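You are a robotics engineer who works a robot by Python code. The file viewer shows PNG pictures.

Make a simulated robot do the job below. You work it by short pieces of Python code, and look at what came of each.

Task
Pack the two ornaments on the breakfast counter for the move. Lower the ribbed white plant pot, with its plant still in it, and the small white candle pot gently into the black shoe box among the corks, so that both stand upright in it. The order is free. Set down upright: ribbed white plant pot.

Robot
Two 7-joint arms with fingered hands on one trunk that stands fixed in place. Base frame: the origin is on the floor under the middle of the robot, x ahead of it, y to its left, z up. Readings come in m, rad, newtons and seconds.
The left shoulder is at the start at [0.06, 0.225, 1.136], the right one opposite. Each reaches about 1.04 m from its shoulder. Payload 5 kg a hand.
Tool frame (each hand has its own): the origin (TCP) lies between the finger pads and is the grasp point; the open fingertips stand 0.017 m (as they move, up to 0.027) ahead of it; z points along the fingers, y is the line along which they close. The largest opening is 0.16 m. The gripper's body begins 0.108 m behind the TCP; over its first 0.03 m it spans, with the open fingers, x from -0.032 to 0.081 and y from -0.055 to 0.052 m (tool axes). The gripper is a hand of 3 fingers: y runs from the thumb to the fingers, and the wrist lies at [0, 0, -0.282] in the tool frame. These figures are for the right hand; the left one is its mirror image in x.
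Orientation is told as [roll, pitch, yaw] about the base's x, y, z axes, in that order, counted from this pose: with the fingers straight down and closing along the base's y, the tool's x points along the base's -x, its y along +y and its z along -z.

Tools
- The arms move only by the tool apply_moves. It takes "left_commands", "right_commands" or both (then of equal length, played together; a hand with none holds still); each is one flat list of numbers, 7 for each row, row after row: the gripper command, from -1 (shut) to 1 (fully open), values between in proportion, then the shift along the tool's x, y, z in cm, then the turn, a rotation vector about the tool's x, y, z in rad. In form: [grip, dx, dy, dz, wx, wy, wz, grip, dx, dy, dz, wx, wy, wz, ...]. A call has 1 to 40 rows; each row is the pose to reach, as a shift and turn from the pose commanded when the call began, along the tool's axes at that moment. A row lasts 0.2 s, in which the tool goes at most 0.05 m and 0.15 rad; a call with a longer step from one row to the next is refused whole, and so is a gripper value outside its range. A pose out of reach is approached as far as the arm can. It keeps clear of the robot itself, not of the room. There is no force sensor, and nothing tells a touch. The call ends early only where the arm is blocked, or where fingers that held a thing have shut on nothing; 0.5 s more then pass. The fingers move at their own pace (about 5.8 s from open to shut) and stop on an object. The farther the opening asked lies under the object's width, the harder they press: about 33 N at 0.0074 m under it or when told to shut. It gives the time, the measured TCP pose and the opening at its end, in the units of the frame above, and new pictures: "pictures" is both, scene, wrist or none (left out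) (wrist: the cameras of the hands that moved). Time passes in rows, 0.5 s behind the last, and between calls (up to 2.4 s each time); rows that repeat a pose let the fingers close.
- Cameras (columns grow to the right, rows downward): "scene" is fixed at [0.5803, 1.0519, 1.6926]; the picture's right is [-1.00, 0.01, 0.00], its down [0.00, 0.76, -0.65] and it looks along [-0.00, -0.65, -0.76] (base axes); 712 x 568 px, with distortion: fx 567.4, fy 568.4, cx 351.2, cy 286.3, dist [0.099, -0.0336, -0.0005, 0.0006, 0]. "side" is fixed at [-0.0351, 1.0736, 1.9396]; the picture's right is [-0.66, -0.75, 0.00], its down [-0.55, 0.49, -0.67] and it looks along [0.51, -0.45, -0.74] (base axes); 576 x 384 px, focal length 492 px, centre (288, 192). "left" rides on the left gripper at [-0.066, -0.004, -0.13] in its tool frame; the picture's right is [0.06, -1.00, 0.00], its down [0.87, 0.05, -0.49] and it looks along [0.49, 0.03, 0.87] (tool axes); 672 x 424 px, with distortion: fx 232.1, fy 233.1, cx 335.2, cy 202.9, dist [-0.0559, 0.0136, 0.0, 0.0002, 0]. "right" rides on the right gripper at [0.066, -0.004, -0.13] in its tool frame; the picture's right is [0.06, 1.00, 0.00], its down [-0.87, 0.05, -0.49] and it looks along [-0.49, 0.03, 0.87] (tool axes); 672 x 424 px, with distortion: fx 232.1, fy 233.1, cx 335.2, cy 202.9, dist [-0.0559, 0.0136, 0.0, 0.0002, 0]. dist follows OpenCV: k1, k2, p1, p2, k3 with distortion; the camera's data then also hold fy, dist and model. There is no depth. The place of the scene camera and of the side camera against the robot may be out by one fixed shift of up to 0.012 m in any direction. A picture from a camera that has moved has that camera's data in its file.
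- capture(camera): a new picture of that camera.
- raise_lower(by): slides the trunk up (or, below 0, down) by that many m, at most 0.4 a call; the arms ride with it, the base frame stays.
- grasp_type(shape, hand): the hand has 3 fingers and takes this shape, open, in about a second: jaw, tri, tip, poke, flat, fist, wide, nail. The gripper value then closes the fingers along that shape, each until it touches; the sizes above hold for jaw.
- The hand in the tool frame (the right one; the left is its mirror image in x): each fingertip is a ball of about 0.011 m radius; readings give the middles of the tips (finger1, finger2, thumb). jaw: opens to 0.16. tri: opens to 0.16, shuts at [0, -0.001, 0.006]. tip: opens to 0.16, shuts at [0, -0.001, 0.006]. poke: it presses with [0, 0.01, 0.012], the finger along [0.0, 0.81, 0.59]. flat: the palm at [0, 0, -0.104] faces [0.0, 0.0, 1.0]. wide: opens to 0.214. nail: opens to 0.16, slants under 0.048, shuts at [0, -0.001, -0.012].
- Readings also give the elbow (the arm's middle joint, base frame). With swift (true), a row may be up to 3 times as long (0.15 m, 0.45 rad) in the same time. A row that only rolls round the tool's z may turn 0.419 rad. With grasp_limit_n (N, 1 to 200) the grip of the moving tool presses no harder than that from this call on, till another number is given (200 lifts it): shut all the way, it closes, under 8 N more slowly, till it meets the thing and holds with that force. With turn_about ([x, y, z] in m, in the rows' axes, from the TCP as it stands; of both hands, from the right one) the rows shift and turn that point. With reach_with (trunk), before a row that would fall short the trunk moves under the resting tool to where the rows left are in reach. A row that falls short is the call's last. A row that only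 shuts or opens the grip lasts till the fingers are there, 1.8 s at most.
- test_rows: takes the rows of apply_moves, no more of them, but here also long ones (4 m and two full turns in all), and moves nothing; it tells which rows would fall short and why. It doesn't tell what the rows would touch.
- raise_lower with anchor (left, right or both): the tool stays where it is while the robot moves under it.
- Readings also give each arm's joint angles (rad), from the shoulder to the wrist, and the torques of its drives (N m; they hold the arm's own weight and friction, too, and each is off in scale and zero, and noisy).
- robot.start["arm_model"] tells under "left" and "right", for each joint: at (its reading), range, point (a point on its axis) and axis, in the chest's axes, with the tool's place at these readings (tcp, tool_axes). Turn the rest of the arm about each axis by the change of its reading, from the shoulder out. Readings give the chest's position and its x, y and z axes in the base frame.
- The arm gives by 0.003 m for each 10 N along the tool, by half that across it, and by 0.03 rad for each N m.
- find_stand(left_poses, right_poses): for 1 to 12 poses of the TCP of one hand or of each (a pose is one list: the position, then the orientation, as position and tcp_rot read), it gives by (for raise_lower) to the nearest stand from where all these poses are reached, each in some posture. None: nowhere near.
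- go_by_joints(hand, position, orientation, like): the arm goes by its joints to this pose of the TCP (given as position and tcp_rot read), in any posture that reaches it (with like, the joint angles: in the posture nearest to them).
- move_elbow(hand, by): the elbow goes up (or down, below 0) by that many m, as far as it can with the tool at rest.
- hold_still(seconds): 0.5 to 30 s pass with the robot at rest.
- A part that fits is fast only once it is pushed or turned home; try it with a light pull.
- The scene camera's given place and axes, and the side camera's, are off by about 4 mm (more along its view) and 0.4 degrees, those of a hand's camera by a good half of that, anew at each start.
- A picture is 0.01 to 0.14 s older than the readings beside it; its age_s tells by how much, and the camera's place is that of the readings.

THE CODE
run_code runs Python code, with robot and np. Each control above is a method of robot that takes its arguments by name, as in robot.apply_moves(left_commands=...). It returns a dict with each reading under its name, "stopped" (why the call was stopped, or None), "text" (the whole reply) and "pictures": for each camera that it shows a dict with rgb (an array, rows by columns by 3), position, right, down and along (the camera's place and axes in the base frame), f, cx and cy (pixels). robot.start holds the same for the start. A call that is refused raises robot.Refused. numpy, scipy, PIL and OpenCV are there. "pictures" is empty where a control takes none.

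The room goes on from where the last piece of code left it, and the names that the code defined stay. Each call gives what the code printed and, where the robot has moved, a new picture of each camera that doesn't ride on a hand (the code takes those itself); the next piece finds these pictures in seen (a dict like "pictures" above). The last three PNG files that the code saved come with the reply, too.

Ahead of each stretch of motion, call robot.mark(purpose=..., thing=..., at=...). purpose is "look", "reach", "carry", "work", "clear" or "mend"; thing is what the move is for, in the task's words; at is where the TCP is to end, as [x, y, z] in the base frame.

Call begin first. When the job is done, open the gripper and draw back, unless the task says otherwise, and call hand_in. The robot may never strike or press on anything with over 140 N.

Request:
begin()

```text
The code runs in /workdir/runs/start0.
time_s: 0.0
left_position: [0.3612, 0.495, 1.1685]
left_tcp_rot: [0.0, 0.0, -0.001]
left_width: 0.1598
left_shape: jaw
left_fingertips: [[-0.015, 0.0912, 0.0057], [0.0148, 0.0911, 0.0057], [-0.0009, -0.092, 0.0054]]
left_joint angles: [0.37, -0.147, -0.072, 1.869, -0.785, 1.522, 0.761]
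left_joint torques: [-2.46, -10.89, 3.67, -8.98, -0.26, -0.15, -0.12]
left_elbow: [0.0415, 0.3611, 1.5136]
right_position: [0.5314, 0.0088, 1.1283]
right_tcp_rot: [-0.001, 0.001, 0.0]
right_width: 0.16
right_shape: jaw
right_fingertips: [[0.0149, 0.09, 0.0074], [-0.0154, 0.0899, 0.0072], [0.0003, -0.0913, 0.0046]]
right_joint angles: [-0.613, 0.545, -0.04, 1.557, -0.716, 1.482, -1.304]
right_joint torques: [-6.63, -20.19, 3.37, -10.84, 0.17, -0.04, 0.2]
right_elbow: [0.2595, -0.2033, 1.4855]
trunk travel left (down, up): [-0.524, 0.066]
chest position: [-0.0008, 0.0011, 1.1355]
chest axes: [[1.0, 0.0, -0.0001], [0.0, 1.0, -0.0001], [0.0001, 0.0001, 1.0]]
at 0 s; pictures: scene, side
```

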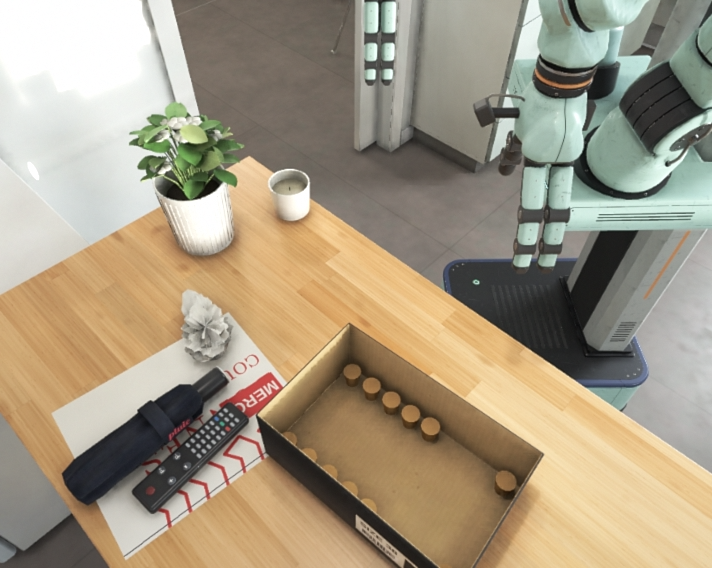

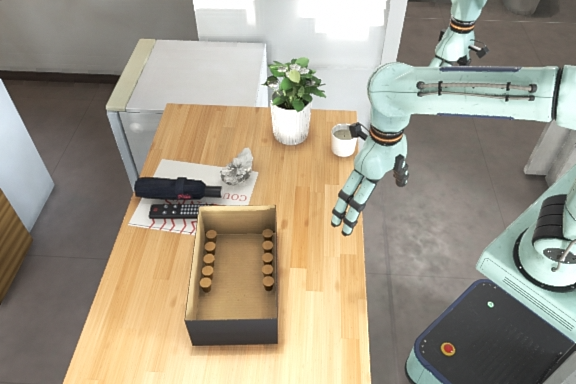

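```python
from PIL import Image
import cv2
print(robot.start.keys())
P=robot.start['pictures']
for k,v in P.items():
    print(k,{a:b for a,b in v.items() if a!='rgb'})
def up(pic,name,box=None,s=2):
    im=Image.fromarray(np.asarray(pic['rgb']).astype(np.uint8))
    if box: im=im.crop(box)
    im=im.resize((int(im.width*s),int(im.height*s)),Image.BICUBIC); im.save(name)
up(P['scene'],'scene.png',s=2)
L0=robot.capture(camera='left')['pictures']['left']
R0=robot.capture(camera='right')['pictures']['right']
up(L0,'l.png');up(R0,'r.png')
print({a:b for a,b in L0.items() if a!='rgb'})
print({a:b for a,b in R0.items() if a!='rgb'})
print(robot.start['arm_model'])
```

```text
dict_keys(['stopped', 'text', 'time_s', 'left_position', 'left_tcp_rot', 'left_width', 'left_shape', 'left_fingertips', 'left_joint angles', 'left_joint torques', 'left_elbow', 'right_position', 'right_tcp_rot', 'right_width', 'right_shape', 'right_fingertips', 'right_joint angles', 'right_joint torques', 'right_elbow', 'trunk travel left (down, up)', 'chest position', 'chest axes', 'pictures', 'arm_model'])
scene {'position': array([0.5803, 1.0519, 1.6926]), 'right': array([-1.    ,  0.0058,  0.    ]), 'down': array([ 0.0044,  0.763 , -0.6463]), 'along': array([-0.0038, -0.6463, -0.7631]), 'f': 567.4, 'cx': 351.2, 'cy': 286.3, 'fy': 568.4, 'dist': array([ 0.099 , -0.0336, -0.0005,  0.0006,  0.    ]), 'model': 'radial', 'age_s': 0.037}
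right {'position': array([0.4641, 0.0037, 1.2589]), 'right': array([-6.240e-02,  9.981e-01,  6.000e-04]), 'down': array([0.869, 0.054, 0.492]), 'along': array([ 0.491 ,  0.0312, -0.8706]), 'f': 232.1, 'cx': 335.2, 'cy': 202.9, 'fy': 233.1, 'dist': array([-0.0559,  0.0136,  0.    ,  0.0002,  0.    ]), 'model': 'radial', 'age_s': 0.029}
left {'position': array([0.4282, 0.4909, 1.2977]), 'right': array([-0.0623, -0.9981, -0.0014]), 'down': array([-0.8697,  0.0535,  0.4907]), 'along': array([-0.4896,  0.0317, -0.8714]), 'f': 232.1, 'cx': 335.2, 'cy': 202.9, 'fy': 233.1, 'dist': array([-0.0559,  0.0136,  0.    ,  0.0002,  0.    ]), 'model': 'radial', 'age_s': 0.025}
side {'position': array([-0.0351,  1.0736,  1.9396]), 'right': array([-0.6612, -0.7502,  0.    ]), 'down': array([-0.5544,  0.4886, -0.6737]), 'along': array([ 0.5054, -0.4455, -0.739 ]), 'f': 492.5, 'cx': 288.0, 'cy': 192.0, 'age_s': 0.018}
{'position': array([0.4282, 0.4909, 1.2977]), 'right': array([-0.0623, -0.9981, -0.0014]), 'down': array([-0.8697,  0.0535,  0.4907]), 'along': array([-0.4896,  0.0317, -0.8714]), 'f': 232.1, 'cx': 335.2, 'cy': 202.9, 'fy': 233.1, 'dist': array([-0.0559,  0.0136,  0.    ,  0.0002,  0.    ]), 'model': 'radial', 'age_s': 0.025}
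{'position': array([0.4641, 0.0037, 1.2589]), 'right': array([-6.240e-02,  9.981e-01,  6.000e-04]), 'down': array([0.869, 0.054, 0.492]), 'along': array([ 0.491 ,  0.0312, -0.8706]), 'f': 232.1, 'cx': 335.2, 'cy': 202.9, 'fy': 233.1, 'dist': array([-0.0559,  0.0136,  0.    ,  0.0002,  0.    ]), 'model': 'radial', 'age_s': 0.029}
{'left': {'at': [0.37018, -0.14626, -0.07069, 1.8696, -0.78487, 1.52175, 0.76114], 'range': [[-2.25147, 2.25147], [-1.46608, 2.05949], [-2.56563, 2.56563], [0.03491, 2.56563], [-2.86234, 2.86234], [-2.86234, 2.86234], [-3.00197, 3.00197]], 'point': [[0.0599, 0.1661, -0.1603], [0.0599, 0.2247, 0.0001], [0.0436, 0.2596, 0.1143], [0.0402, 0.3584, 0.3803], [0.1465, 0.413, 0.383], [0.3615, 0.4952, 0.3141], [0.3615, 0.4952, 0.2441]], 'axis': [[0.0, 0.3428, 0.9394], [-0.3619, 0.8757, -0.3196], [0.1359, -0.2896, -0.9475], [-0.4261, 0.8463, -0.3198], [-0.8948, -0.3421, 0.2869], [-0.627, 0.5973, 0.5002], [0.0, -0.0001, 1.0]], 'slides': [False, False, False, False, False, False, False], 'tcp': [0.3615, 0.4952, 0.0324], 'tool_axes': [[-1.0, 0.0, 0.0], [0.0, 1.0, 0.0001], [0.0, 0.0001, -1.0]]}, 'right': {'at': [-0.61261, 0.54489, -0.03962, 1.55666, -0.71506, 1.48231, -1.30341], 'range': [[-2.25147, 2.25147], [-1.46608, 2.05949], [-2.56563, 2.56563], [0.03491, 2.56563], [-2.86234, 2.86234], [-2.86234, 2.86234], [-3.00197, 3.00197]], 'point': [[0.0599, -0.1664, -0.1604], [0.0599, -0.225, 0.0001], [0.111, -0.2266, 0.1092], [0.2584, -0.2066, 0.351], [0.3568, -0.1387, 0.3506], [0.5316, 0.0075, 0.2747], [0.5316, 0.0075, 0.2047]], 'axis': [[0.0, 0.343, -0.9393], [-0.575, 0.7686, 0.2806], [0.4241, -0.0134, 0.9055], [-0.5469, 0.7932, 0.2678], [0.7279, 0.6085, -0.3162], [-0.2284, 0.8355, -0.4998], [0.0, 0.0005, -1.0]], 'slides': [False, False, False, False, False, False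, False], 'tcp': [0.5317, 0.0076, -0.0071], 'tool_axes': [[-1.0, 0.0005, 0.0], [0.0005, 1.0, 0.0005], [0.0, 0.0005, -1.0]]}}
at 0 s; pictures: scene.png, l.png, r.png
```

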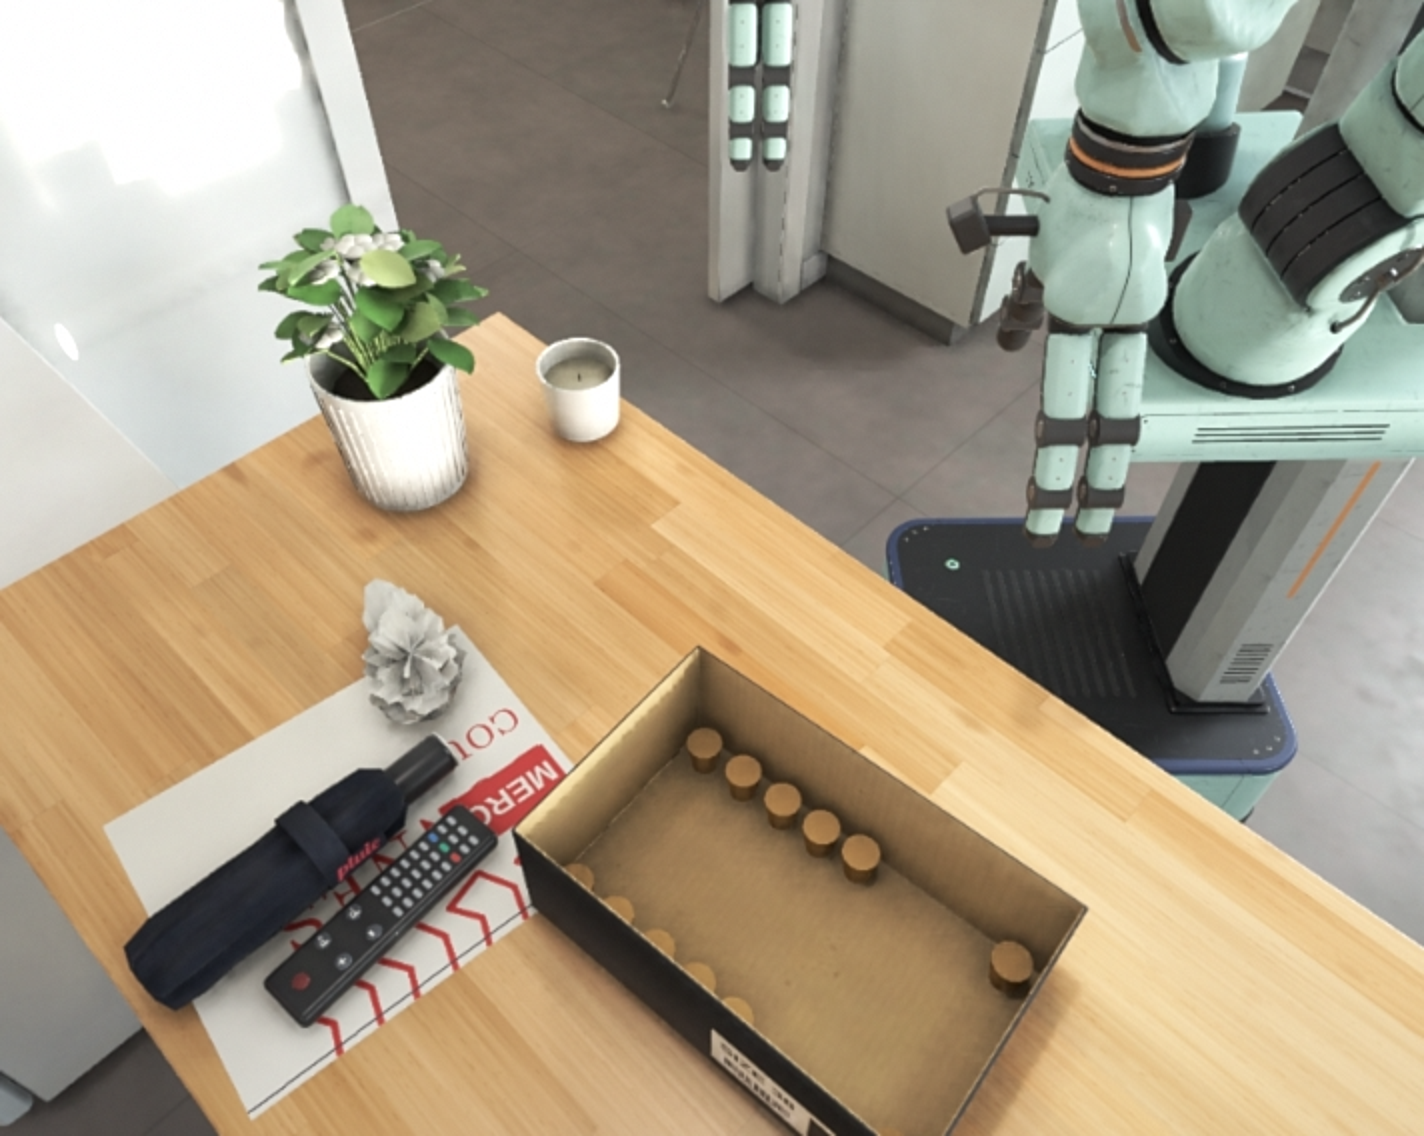

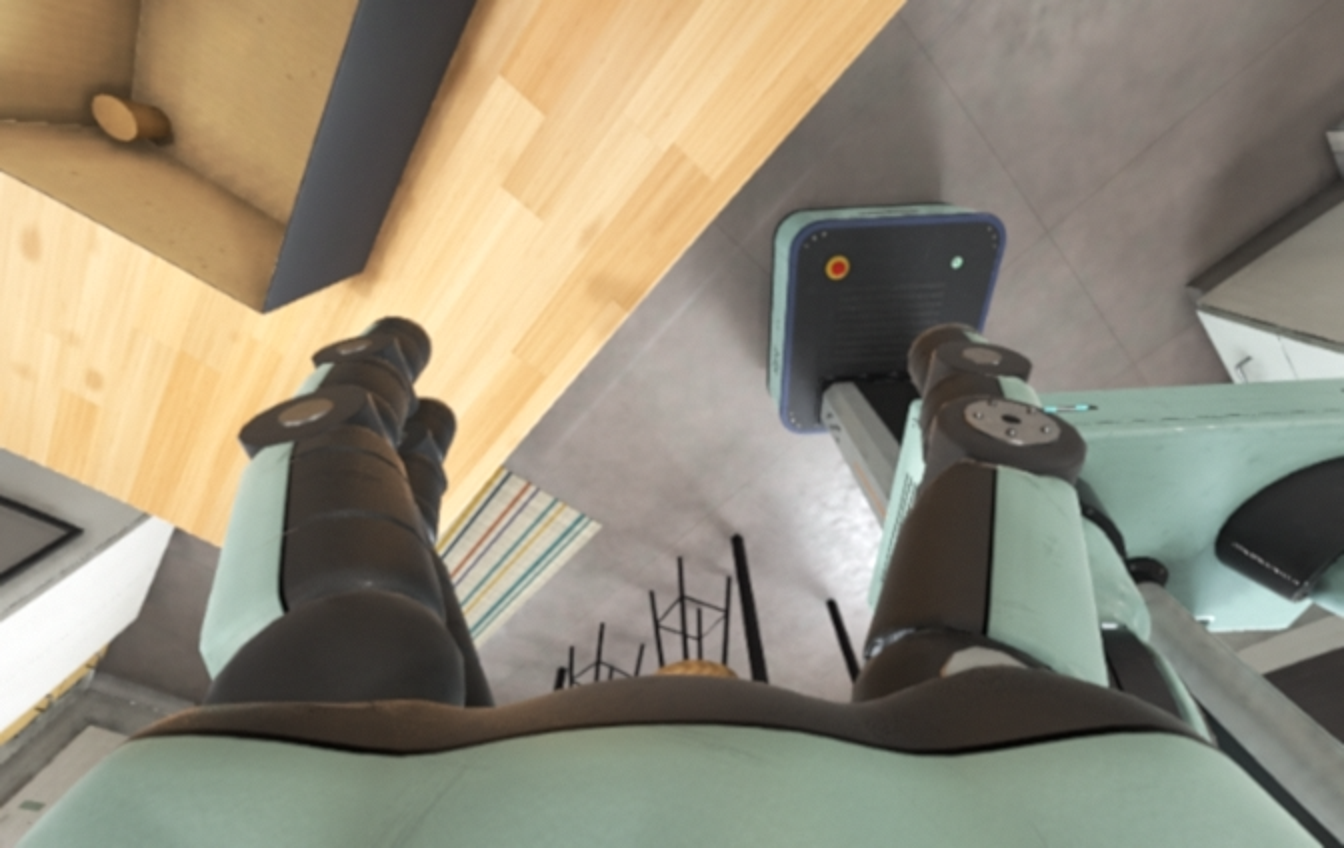

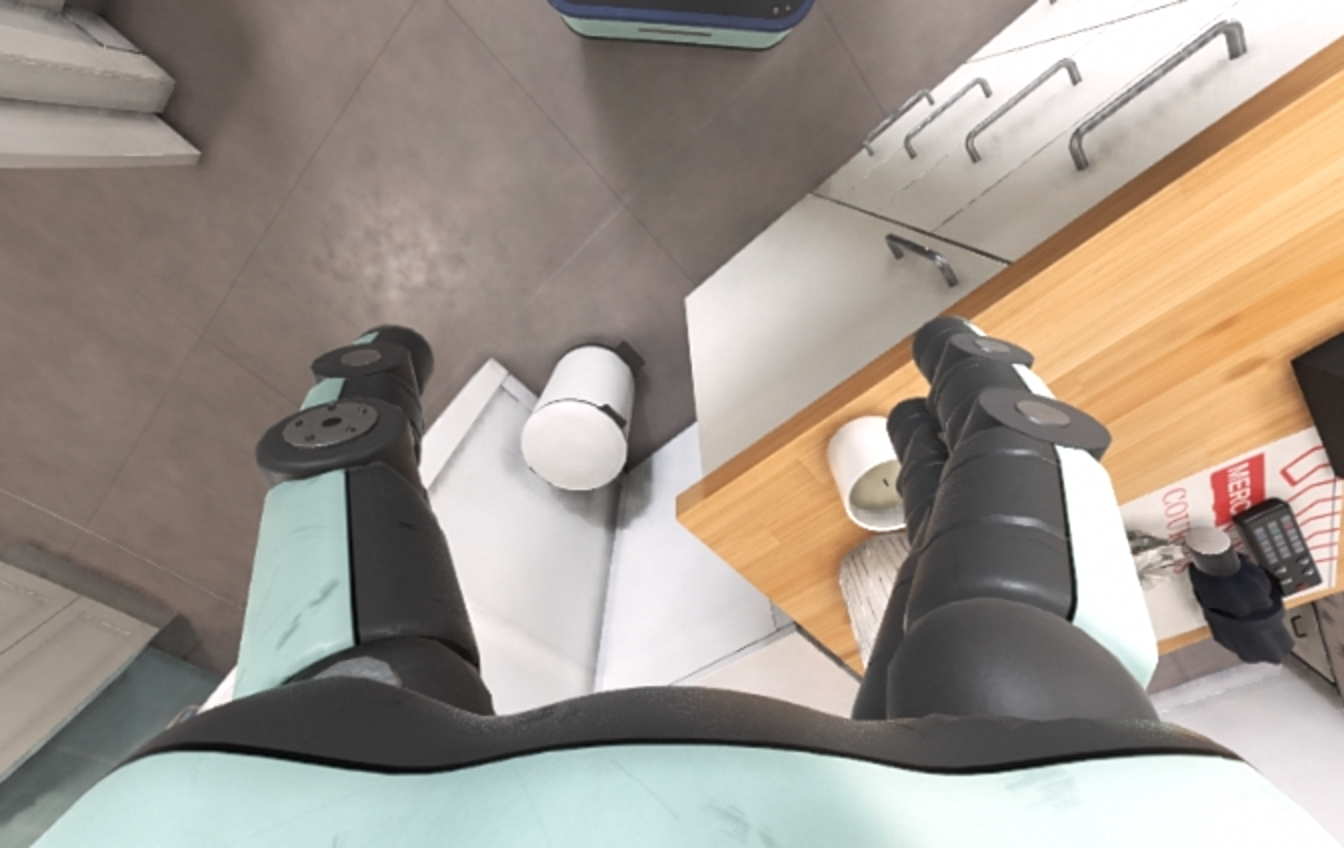

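```python
def ray(c,u,v):
    K=np.array([[c['f'],0,c['cx']],[0,c.get('fy',c['f']),c['cy']],[0,0,1.]])
    d=np.array(c.get('dist',np.zeros(5)),float)
    p=cv2.undistortPointsIter(np.array([[[u,v]]],float),K,d,None,None,(cv2.TERM_CRITERIA_COUNT|cv2.TERM_CRITERIA_EPS,100,1e-9))[0,0]
    r=p[0]*np.array(c['right'])+p[1]*np.array(c['down'])+np.array(c['along'])
    return np.array(c['position']),r/np.linalg.norm(r)
def proj(c,X):
    X=np.atleast_2d(np.array(X,float))-np.array(c['position'])
    Q=np.stack([X@np.array(c['right']),X@np.array(c['down']),X@np.array(c['along'])],1)
    K=np.array([[c['f'],0,c['cx']],[0,c.get('fy',c['f']),c['cy']],[0,0,1.]])
    d=np.array(c.get('dist',np.zeros(5)),float)
    return cv2.projectPoints(Q,np.zeros(3),np.zeros(3),K,d)[0][:,0]
def onz(c,u,v,z):
    o,r=ray(c,u,v); return o+r*(z-o[2])/r[2]
def tri(*obs):
    A=np.zeros((3,3));b=np.zeros(3);rs=[]
    for c,u,v in obs:
        o,r=ray(c,u,v);M=np.eye(3)-np.outer(r,r);A+=M;b+=M@o;rs.append((o,M))
    X=np.linalg.solve(A,b)
    return X,[round(float(np.linalg.norm(M@(X-o))),4) for o,M in rs]
from PIL import ImageDraw
def zoom(pic,name,box,s,pts=None,lines=None,grid=20):
    im=Image.fromarray(np.asarray(pic['rgb']).astype(np.uint8)).crop(box)
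    im=im.resize((int(im.width*s),int(im.height*s)),Image.BICUBIC)
    d=ImageDraw.Draw(im)
    f=lambda p:((p[0]-box[0]+.5)*s,(p[1]-box[1]+.5)*s)
    if grid:
        for x in range((box[0]//grid+1)*grid,box[2],grid):
            X=f((x,0))[0]; d.line([(X,0),(X,8)],fill=(255,0,0)); d.text((X+2,8),str(x),fill=(255,0,0))
        for y in range((box[1]//grid+1)*grid,box[3],grid):
            Y=f((0,y))[1]; d.line([(0,Y),(8,Y)],fill=(255,0,0)); d.text((10,Y-5),str(y),fill=(255,0,0))
    for L in (lines or []):
        d.line([f(p) for p in proj(pic,L)],fill=(0,0,255),width=1)
    if pts is not None:
        for p in proj(pic,pts):
            x,y=f(p); d.ellipse([x-2,y-2,x+2,y+2],fill=(255,0,255))
    im.save(name)
SC=P['scene'];SD=P['side']
zoom(SC,'a.png',(120,90,330,270),6)
zoom(SD,'b.png',(245,45,385,170),8)
zoom(SD,'c.png',(165,190,305,360),6)
```

```text
at 0 s; pictures: a.png, b.png, c.png
```

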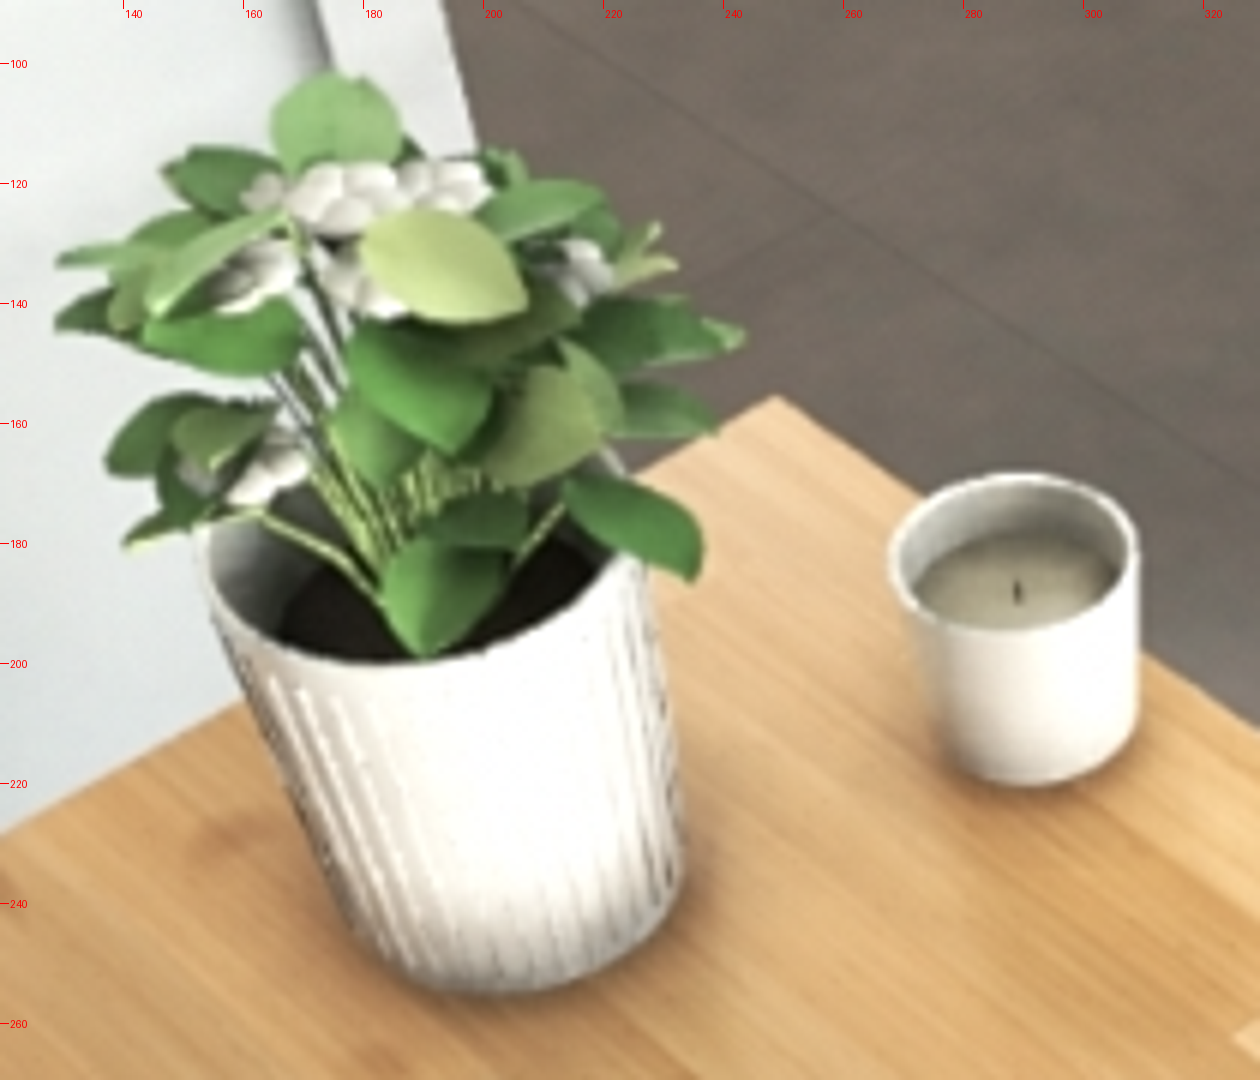

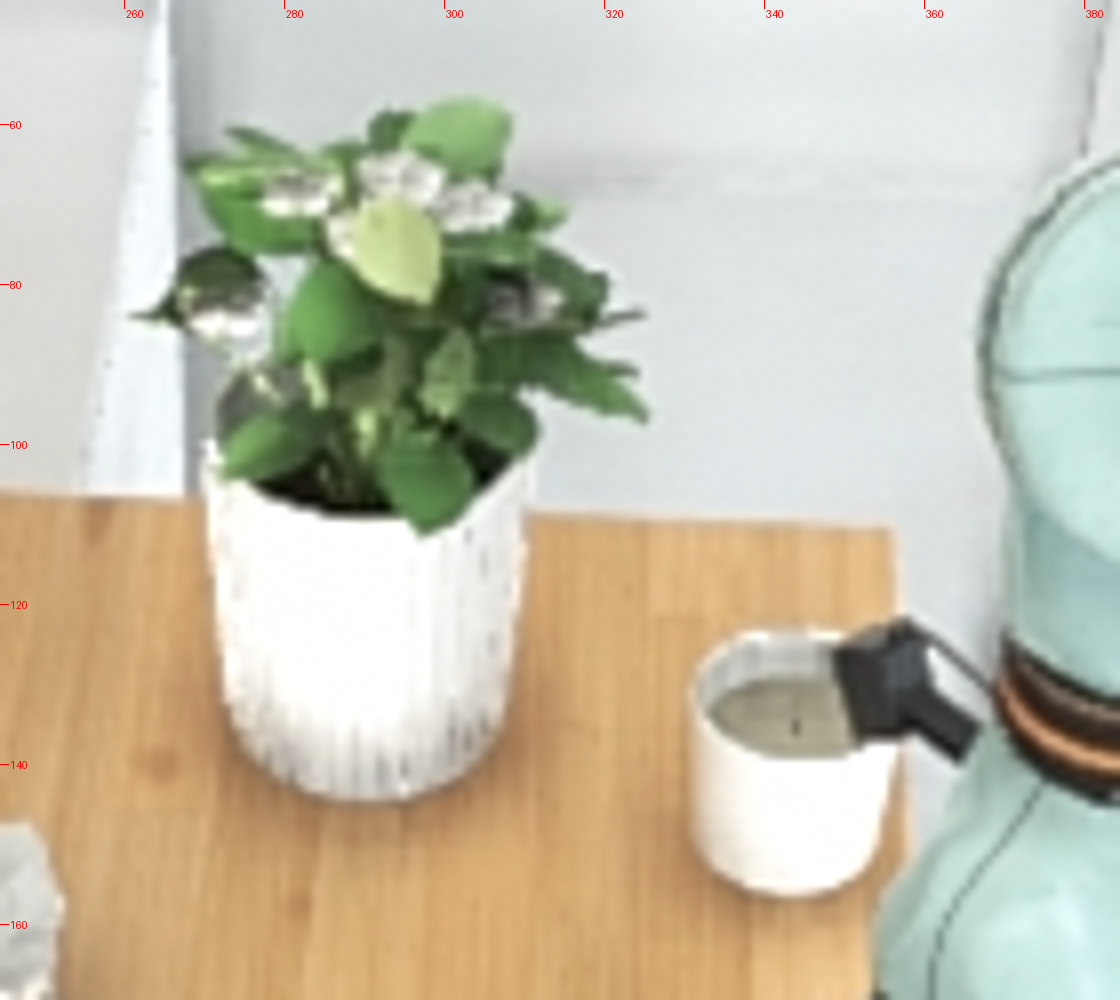

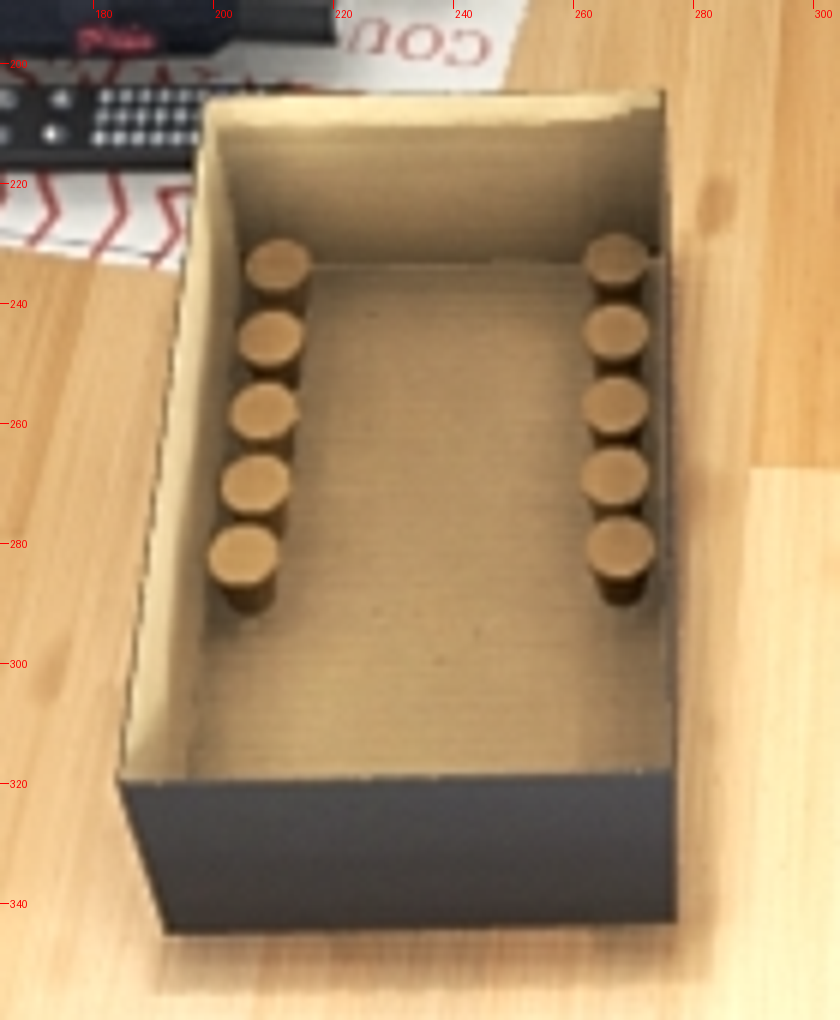

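```python
zoom(SC,'a.png',(245,310,560,568),4)
zoom(L0,'b.png',(0,0,260,180),5)
zoom(R0,'c.png',(320,140,672,360),4)
def zp(x,y,box,s): return (box[0]+x/s-.5, box[1]+y/s-.5)
bA=(120,90);bB=(245,45);bC=(165,190)
print('counter corner',tri((SC,*zp(778,394,bA,6)),(SD,*zp(893,527,bB,8))), tri((SC,*zp(778,394,bA,6)),(SD,*zp(893,527,bB,8)),(R0,338,258)))
print('wick',tri((SC,*zp(1018,601,bA,6)),(SD,*zp(796,733,bB,8))),tri((SC,*zp(1018,601,bA,6)),(SD,*zp(796,733,bB,8)),(R0,441.5,239)))
print('box A',tri((SC,349.3,322.7),(SD,*zp(664,89,bC,6))))
print('box B',tri((SC,256.5,415),(SD,*zp(205,96,bC,6))))
print('box C',tri((SC,543,454),(SD,*zp(676,769,bC,6))),tri((SC,543,454),(SD,*zp(676,769,bC,6)),(L0,131.5,155.5)))
print('paper',tri((SC,52,413),(SD,162,159)))
```

```text
counter corner (array([0.7913792 , 0.04276218, 0.92599073]), [0.0096, 0.0096]) (array([0.79455198, 0.02985293, 0.91237181]), [0.0126, 0.0088, 0.0077])
wick (array([0.692124  , 0.20727879, 0.97151531]), [0.0078, 0.0078]) (array([0.69526062, 0.19596957, 0.9595549 ]), [0.0093, 0.0083, 0.0044])
box A (array([0.57867021, 0.57054667, 1.0337268 ]), [0.0066, 0.0066])
box B (array([0.69667137, 0.71410022, 1.03522375]), [0.0058, 0.0058])
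box C (array([0.34596325, 0.76214896, 1.02673412]), [0.0062, 0.0062]) (array([0.34994236, 0.75948026, 1.01895834]), [0.0087, 0.0064, 0.0069])
paper (array([1.01127105, 0.64797955, 0.92442569]), [0.0065, 0.0065])
at 0 s; pictures: a.png, b.png, c.png
```

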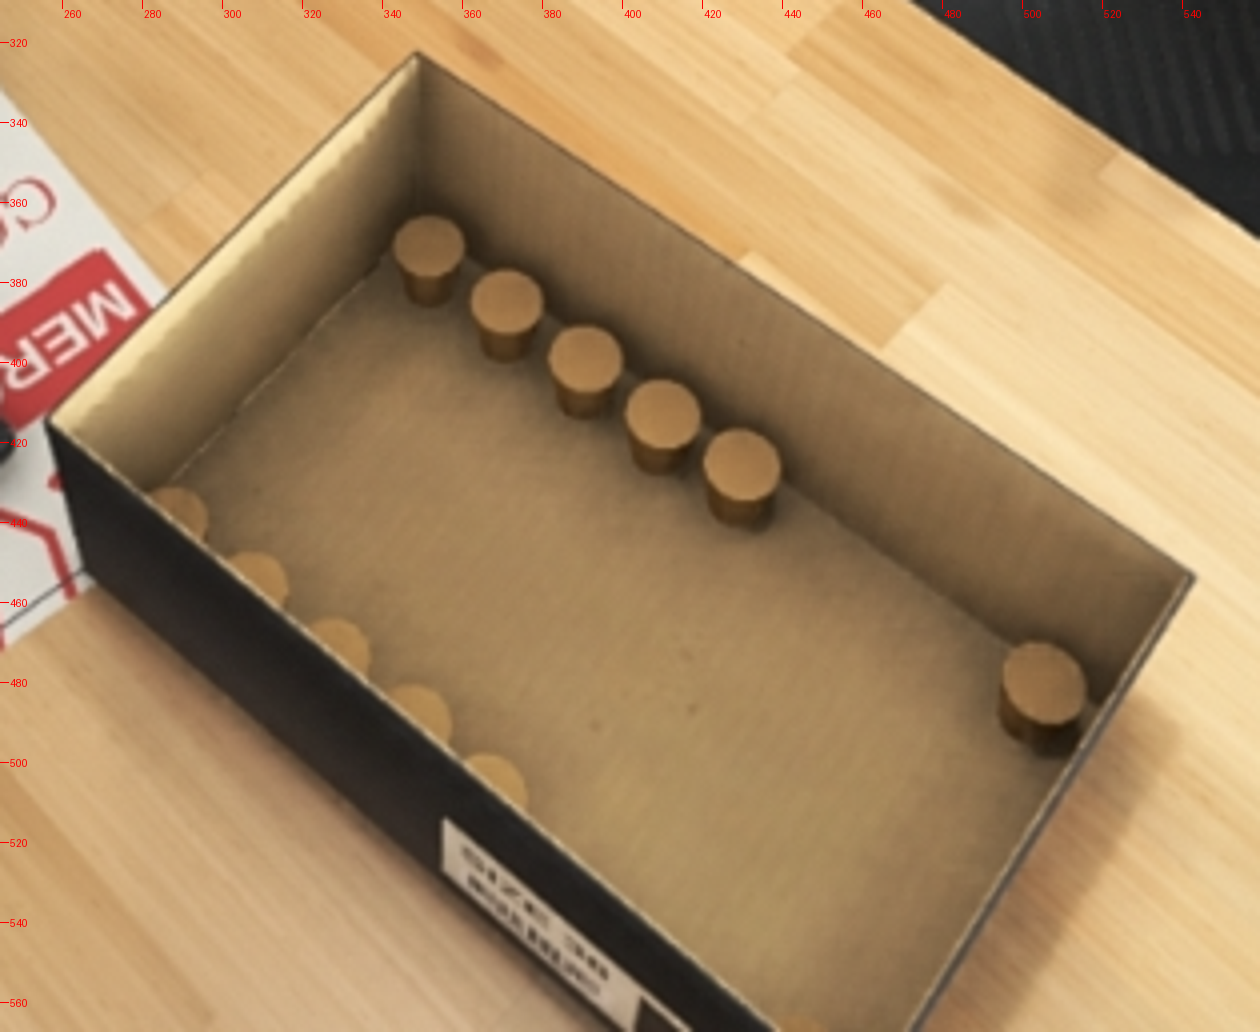

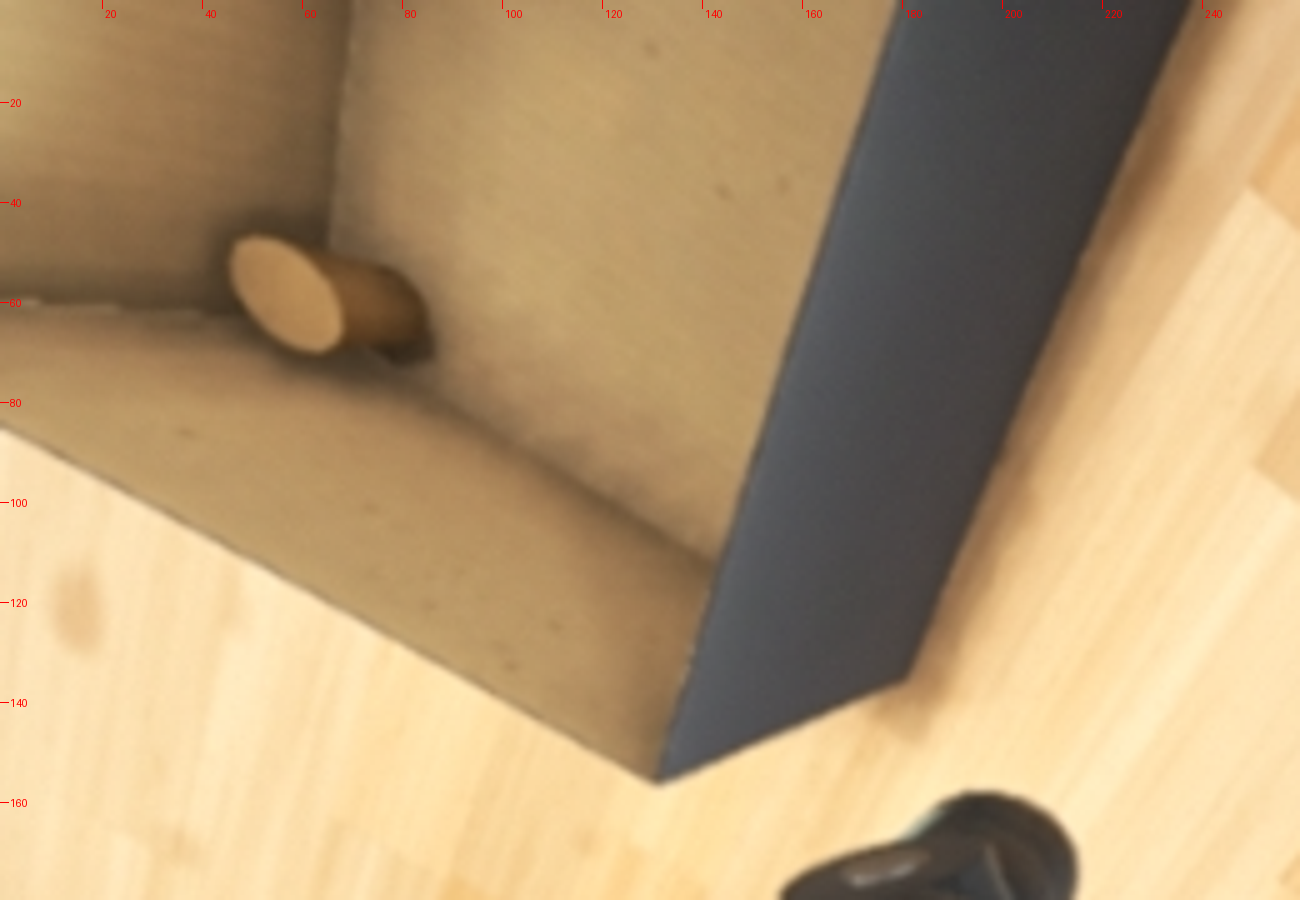

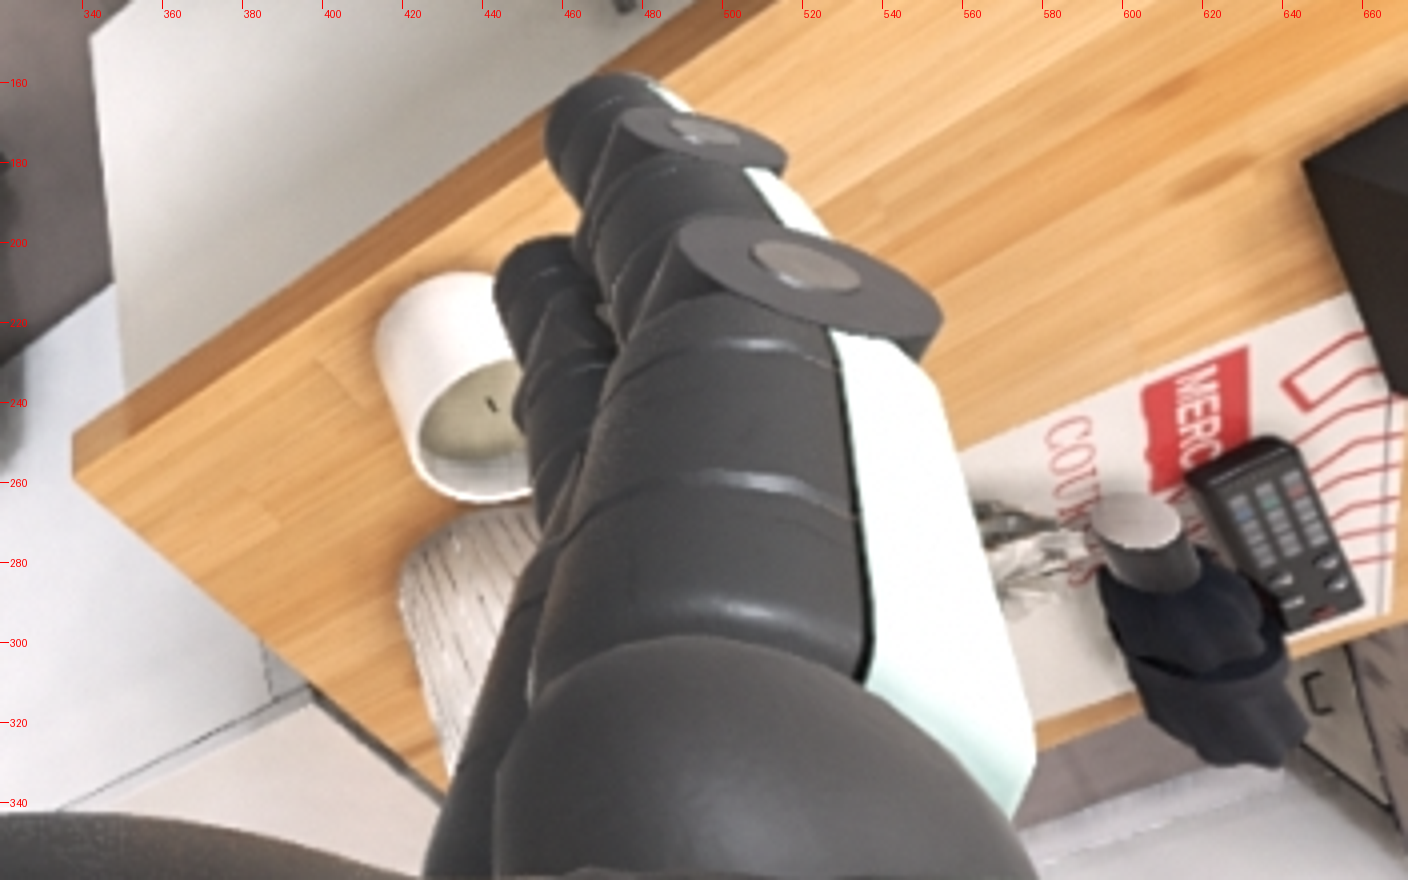

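```python
from scipy.spatial.transform import Rotation as Rot
R0m=np.diag([-1.,1,-1])
def rpy2R(rpy): return Rot.from_euler('xyz',rpy).as_matrix()@R0m
def R2rpy(R): return Rot.from_matrix(R@R0m.T).as_euler('xyz')
def tips(s,h): return np.array(s[h+'_position'])+np.array(s[h+'_fingertips'])@rpy2R(s[h+'_tcp_rot']).T
S=robot.start
TL=tips(S,'left');TR=tips(S,'right');print(TL,TR)
zoom(SC,'a.png',(470,90,600,290),6,pts=TL)
zoom(SC,'b.png',(340,0,420,100),8,pts=TR)
zoom(SD,'c.png',(315,110,425,250),8,pts=TL)
print(proj(SC,TL),proj(SC,TR),proj(SD,TL))
```

```text
[[0.37629119 0.58618495 1.1628    ]
 [0.34649111 0.58611475 1.1628    ]
 [0.362008   0.40299915 1.1631    ]] [[ 0.51649252  0.09879256  1.12082491]
 [ 0.5467927   0.09869276  1.12099471]
 [ 0.53109549 -0.08250455  1.1237916 ]]
[[514.33250119 275.05284906]
 [538.89713696 274.87062746]
 [500.42922524 179.08273219]] [[383.02417103  90.70036335]
 [366.49727928  90.68571428]
 [372.34209633  39.46152228]] [[334.161924   220.14855806]
 [344.75435764 228.82955354]
 [398.36644202 180.67311614]]
at 0 s; pictures: a.png, b.png, c.png
```

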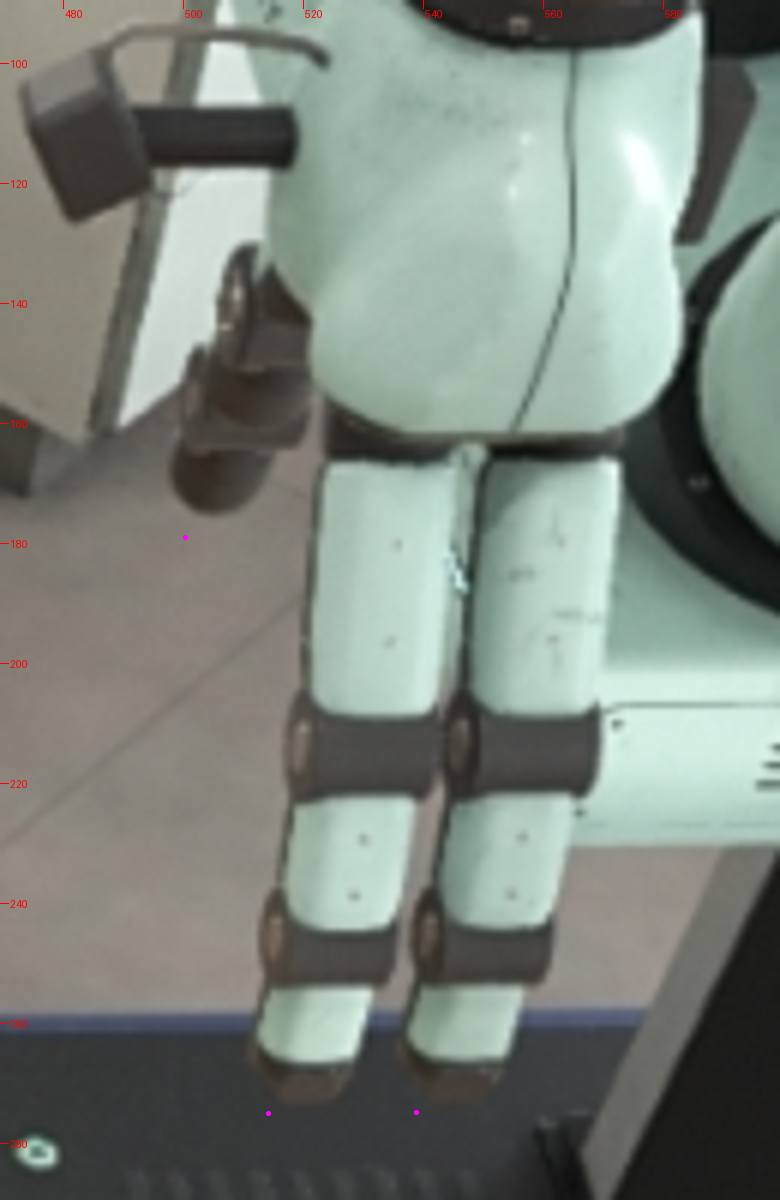

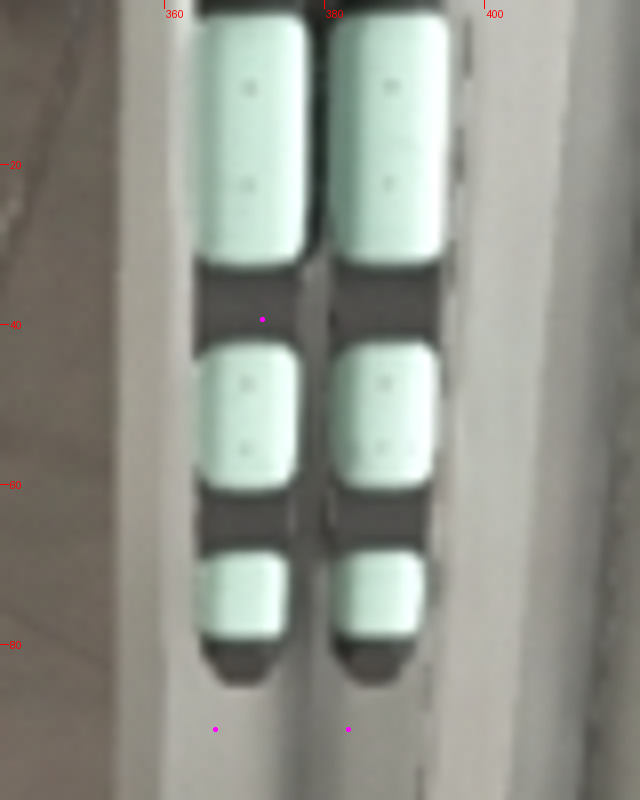

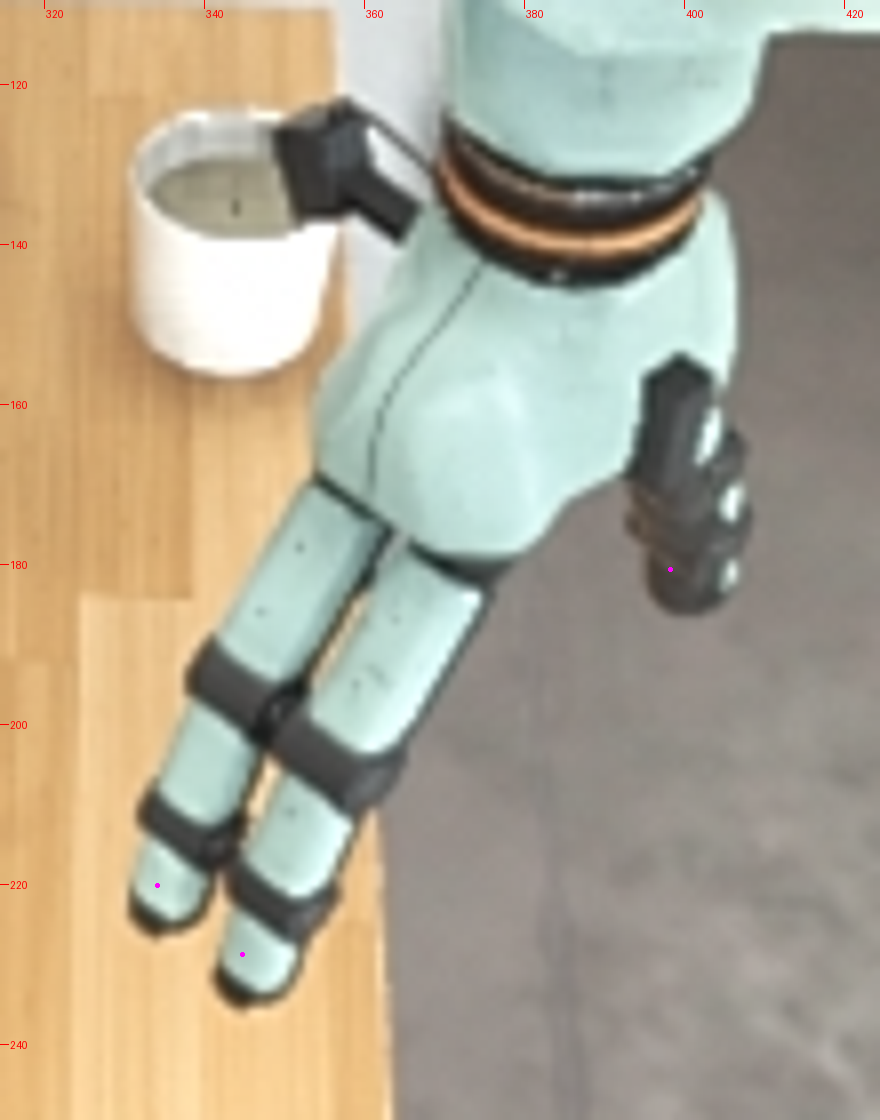

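```python
from scipy.optimize import least_squares
cams0={'sc':SC,'sd':SD,'l':L0,'r':R0}
sc4=lambda x,y:zp(x,y,(245,310),4)
sd6=lambda x,y:zp(x,y,bC,6)
l5=lambda x,y:zp(x,y,(0,0),5)
r4=lambda x,y:zp(x,y,(320,140),4)
OB={
'corner':{'sc':zp(778,394,bA,6),'sd':zp(893,527,bB,8),'r':r4(73,475)},
'wick':{'sc':zp(1018,592,bA,6),'sd':zp(796,724,bB,8),'r':r4(492,405)},
'At':{'sc':sc4(416,51),'sd':sd6(665,89)},
'Bt':{'sc':sc4(46,419),'sd':sd6(205,95)},
'Ct':{'sc':sc4(1196,577),'sd':sd6(677,770),'l':l5(658,785)},
'Cb':{'sd':sd6(677,922),'l':l5(908,679)},
'c1':{'sc':sc4(429,245),'sd':sd6(616,259)},
'c2':{'sc':sc4(507,301),'sd':sd6(616,330)},
'c3':{'sc':sc4(586,358),'sd':sd6(615,403)},
'c4':{'sc':sc4(663,414),'sd':sd6(615,475)},
'c5':{'sc':sc4(742,464),'sd':sd6(619,547)},
's1':{'sc':sc4(692,709),'sd':sd6(438,661),'l':l5(722,192)},
's2':{'sc':sc4(686,655),'sd':sd6(477,633),'l':l5(783,184)},
's3':{'sc':sc4(596,725),'sd':sd6(377,612),'l':l5(652,49)},
'red':{'sc':sc4(103,249),'r':r4(1248,346)},
}
KN=[('sc',zp(302,1052,(470,90),6),TL[0]),('sc',zp(453,1052,(470,90),6),TL[1]),('sc',zp(212,472,(470,90),6),TL[2]),
('sc',zp(373,641,(340,0),8),TR[0]),('sc',zp(240,641,(340,0),8),TR[1]),
('sd',zp(168,897,(315,110),8),TL[0]),('sd',zp(254,968,(315,110),8),TL[1]),('sd',zp(684,578,(315,110),8),TL[2])]
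def adj(c,p):
    d=dict(c);R=Rot.from_rotvec(p[3:6]).as_matrix()
    d['position']=np.array(c['position'])+p[:3]
    for k in('right','down','along'): d[k]=R@np.array(c[k])
    return d
names=list(OB);cn=list(cams0)
X0=np.array([tri(*[(cams0[c],*uv) for c,uv in OB[n].items()])[0] for n in names])
def res(p):
    C={c:adj(cams0[c],p[6*i:6*i+6]) for i,c in enumerate(cn)}
    X=p[25:].reshape(-1,3);r=[];zt=p[24]
    for i,c in enumerate(cn):
        sp,sr=(0.008,0.007) if c in('sc','sd') else (0.0025,0.004)
        r+=list(p[6*i:6*i+3]/sp)+list(p[6*i+3:6*i+6]/sr)
    for n,x in zip(names,X):
        for c,uv in OB[n].items(): r+=list((proj(C[c],x)[0]-uv)/0.5)
        if n in('corner','Cb'): r.append((x[2]-zt)/0.0005)
        if n=='red': r.append((x[2]-zt-0.001)/0.001)
        if n in('s1','s2','s3'): r.append((x[2]-zt-0.003)/0.001)
    for c,uv,x in KN: r+=list((proj(C[c],x)[0]-uv)/1.2)
    return np.array(r)
sol=least_squares(res,np.r_[np.zeros(24),0.91,X0.ravel()],x_scale=0.01)
np.set_printoptions(precision=4,suppress=True)
print(sol.cost,sol.x[:24].reshape(4,6),sol.x[24])
cov=np.linalg.inv(sol.jac.T@sol.jac);sd=np.sqrt(np.diag(cov));print(sd[24])
C={c:adj(cams0[c],sol.x[6*i:6*i+6]) for i,c in enumerate(cn)}
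CP={c:sol.x[6*i:6*i+6] for i,c in enumerate(cn)}
XP=dict(zip(names,sol.x[25:].reshape(-1,3)))
for i,n in enumerate(names): print(n,XP[n],sd[25+3*i:28+3*i],[np.round(proj(C[c],XP[n])[0]-uv,1) for c,uv in OB[n].items()])
for c,uv,x in KN: print(c,proj(C[c],x)[0]-uv)
```

```text
95.80631217981727 [[-0.0005  0.0068 -0.0172 -0.0022  0.0025  0.0093]
 [ 0.011   0.0052 -0.0135 -0.0165  0.0072  0.003 ]
 [-0.0043 -0.0012  0.0017  0.0001  0.0033  0.0028]
 [ 0.0095  0.0039 -0.007  -0.005  -0.0095 -0.0239]] 0.9046930403550825
0.002103730122150101
corner [0.8045 0.0247 0.9042] [0.0022 0.0026 0.0021] [array([ 0.6, -0.4]), array([ 0.4, -0.2]), array([0.5, 0.9])]
wick [0.7058 0.1925 0.9544] [0.0017 0.002  0.0019] [array([-2. , -1.1]), array([ 0.1, -0.2]), array([ 0.6, -1.9])]
At [0.5838 0.5672 1.0182] [0.0014 0.0021 0.0029] [array([-0. , -0.2]), array([-0.2,  0.3])]
Bt [0.6998 0.7136 1.0205] [0.0021 0.0022 0.0036] [array([-0.1, -0.4]), array([-0.4,  0.7])]
Ct [0.3485 0.7611 1.0173] [0.0012 0.0016 0.0018] [array([-0.2, -0.1]), array([-0.2,  0.1]), array([0. , 0.3])]
Cb [0.3485 0.7606 0.9046] [0.0015 0.0019 0.0021] [array([-0.1, -0.2]), array([-0. ,  0.2])]
c1 [0.5787 0.5984 0.9377] [0.0015 0.0022 0.0033] [array([-0., -0.]), array([-0. ,  0.1])]
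c2 [0.5498 0.6225 0.9381] [0.0014 0.0021 0.0032] [array([-0. , -0.1]), array([-0.1,  0.1])]
c3 [0.5216 0.6463 0.9387] [0.0014 0.002  0.0031] [array([-0. , -0.1]), array([-0.1,  0.1])]
c4 [0.4951 0.6681 0.9383] [0.0013 0.0019 0.003 ] [array([-0., -0.]), array([-0.,  0.])]
c5 [0.4687 0.6873 0.9382] [0.0013 0.0019 0.003 ] [array([0. , 0.2]), array([ 0.2, -0.2])]
s1 [0.4893 0.7614 0.908 ] [0.0014 0.0017 0.0022] [array([0. , 0.3]), array([ 0.4, -0.2]), array([ 0.1, -0.1])]
s2 [0.4897 0.7428 0.9079] [0.0014 0.0017 0.0022] [array([0.1, 0.2]), array([ 0.1, -0.2]), array([ 0.1, -0.1])]
s3 [0.5221 0.7667 0.9077] [0.0015 0.0017 0.0022] [array([-0.1,  0.1]), array([ 0.4, -0. ]), array([-0.1,  0. ])]
red [0.7038 0.5837 0.9076] [0.0019 0.0019 0.0022] [array([1.7, 1. ]), array([-1. ,  1.7])]
sc [-1.0828 -0.6583]
sc [-1.2811 -0.6579]
sc [0.4567 0.6762]
sc [1.0398 1.9171]
sc [0.9889 1.7861]
sd [-0.7931 -0.4978]
sd [-0.8489 -0.4743]
sd [-0.44    0.5215]
at 0 s; pictures: none, as the robot has not moved
```

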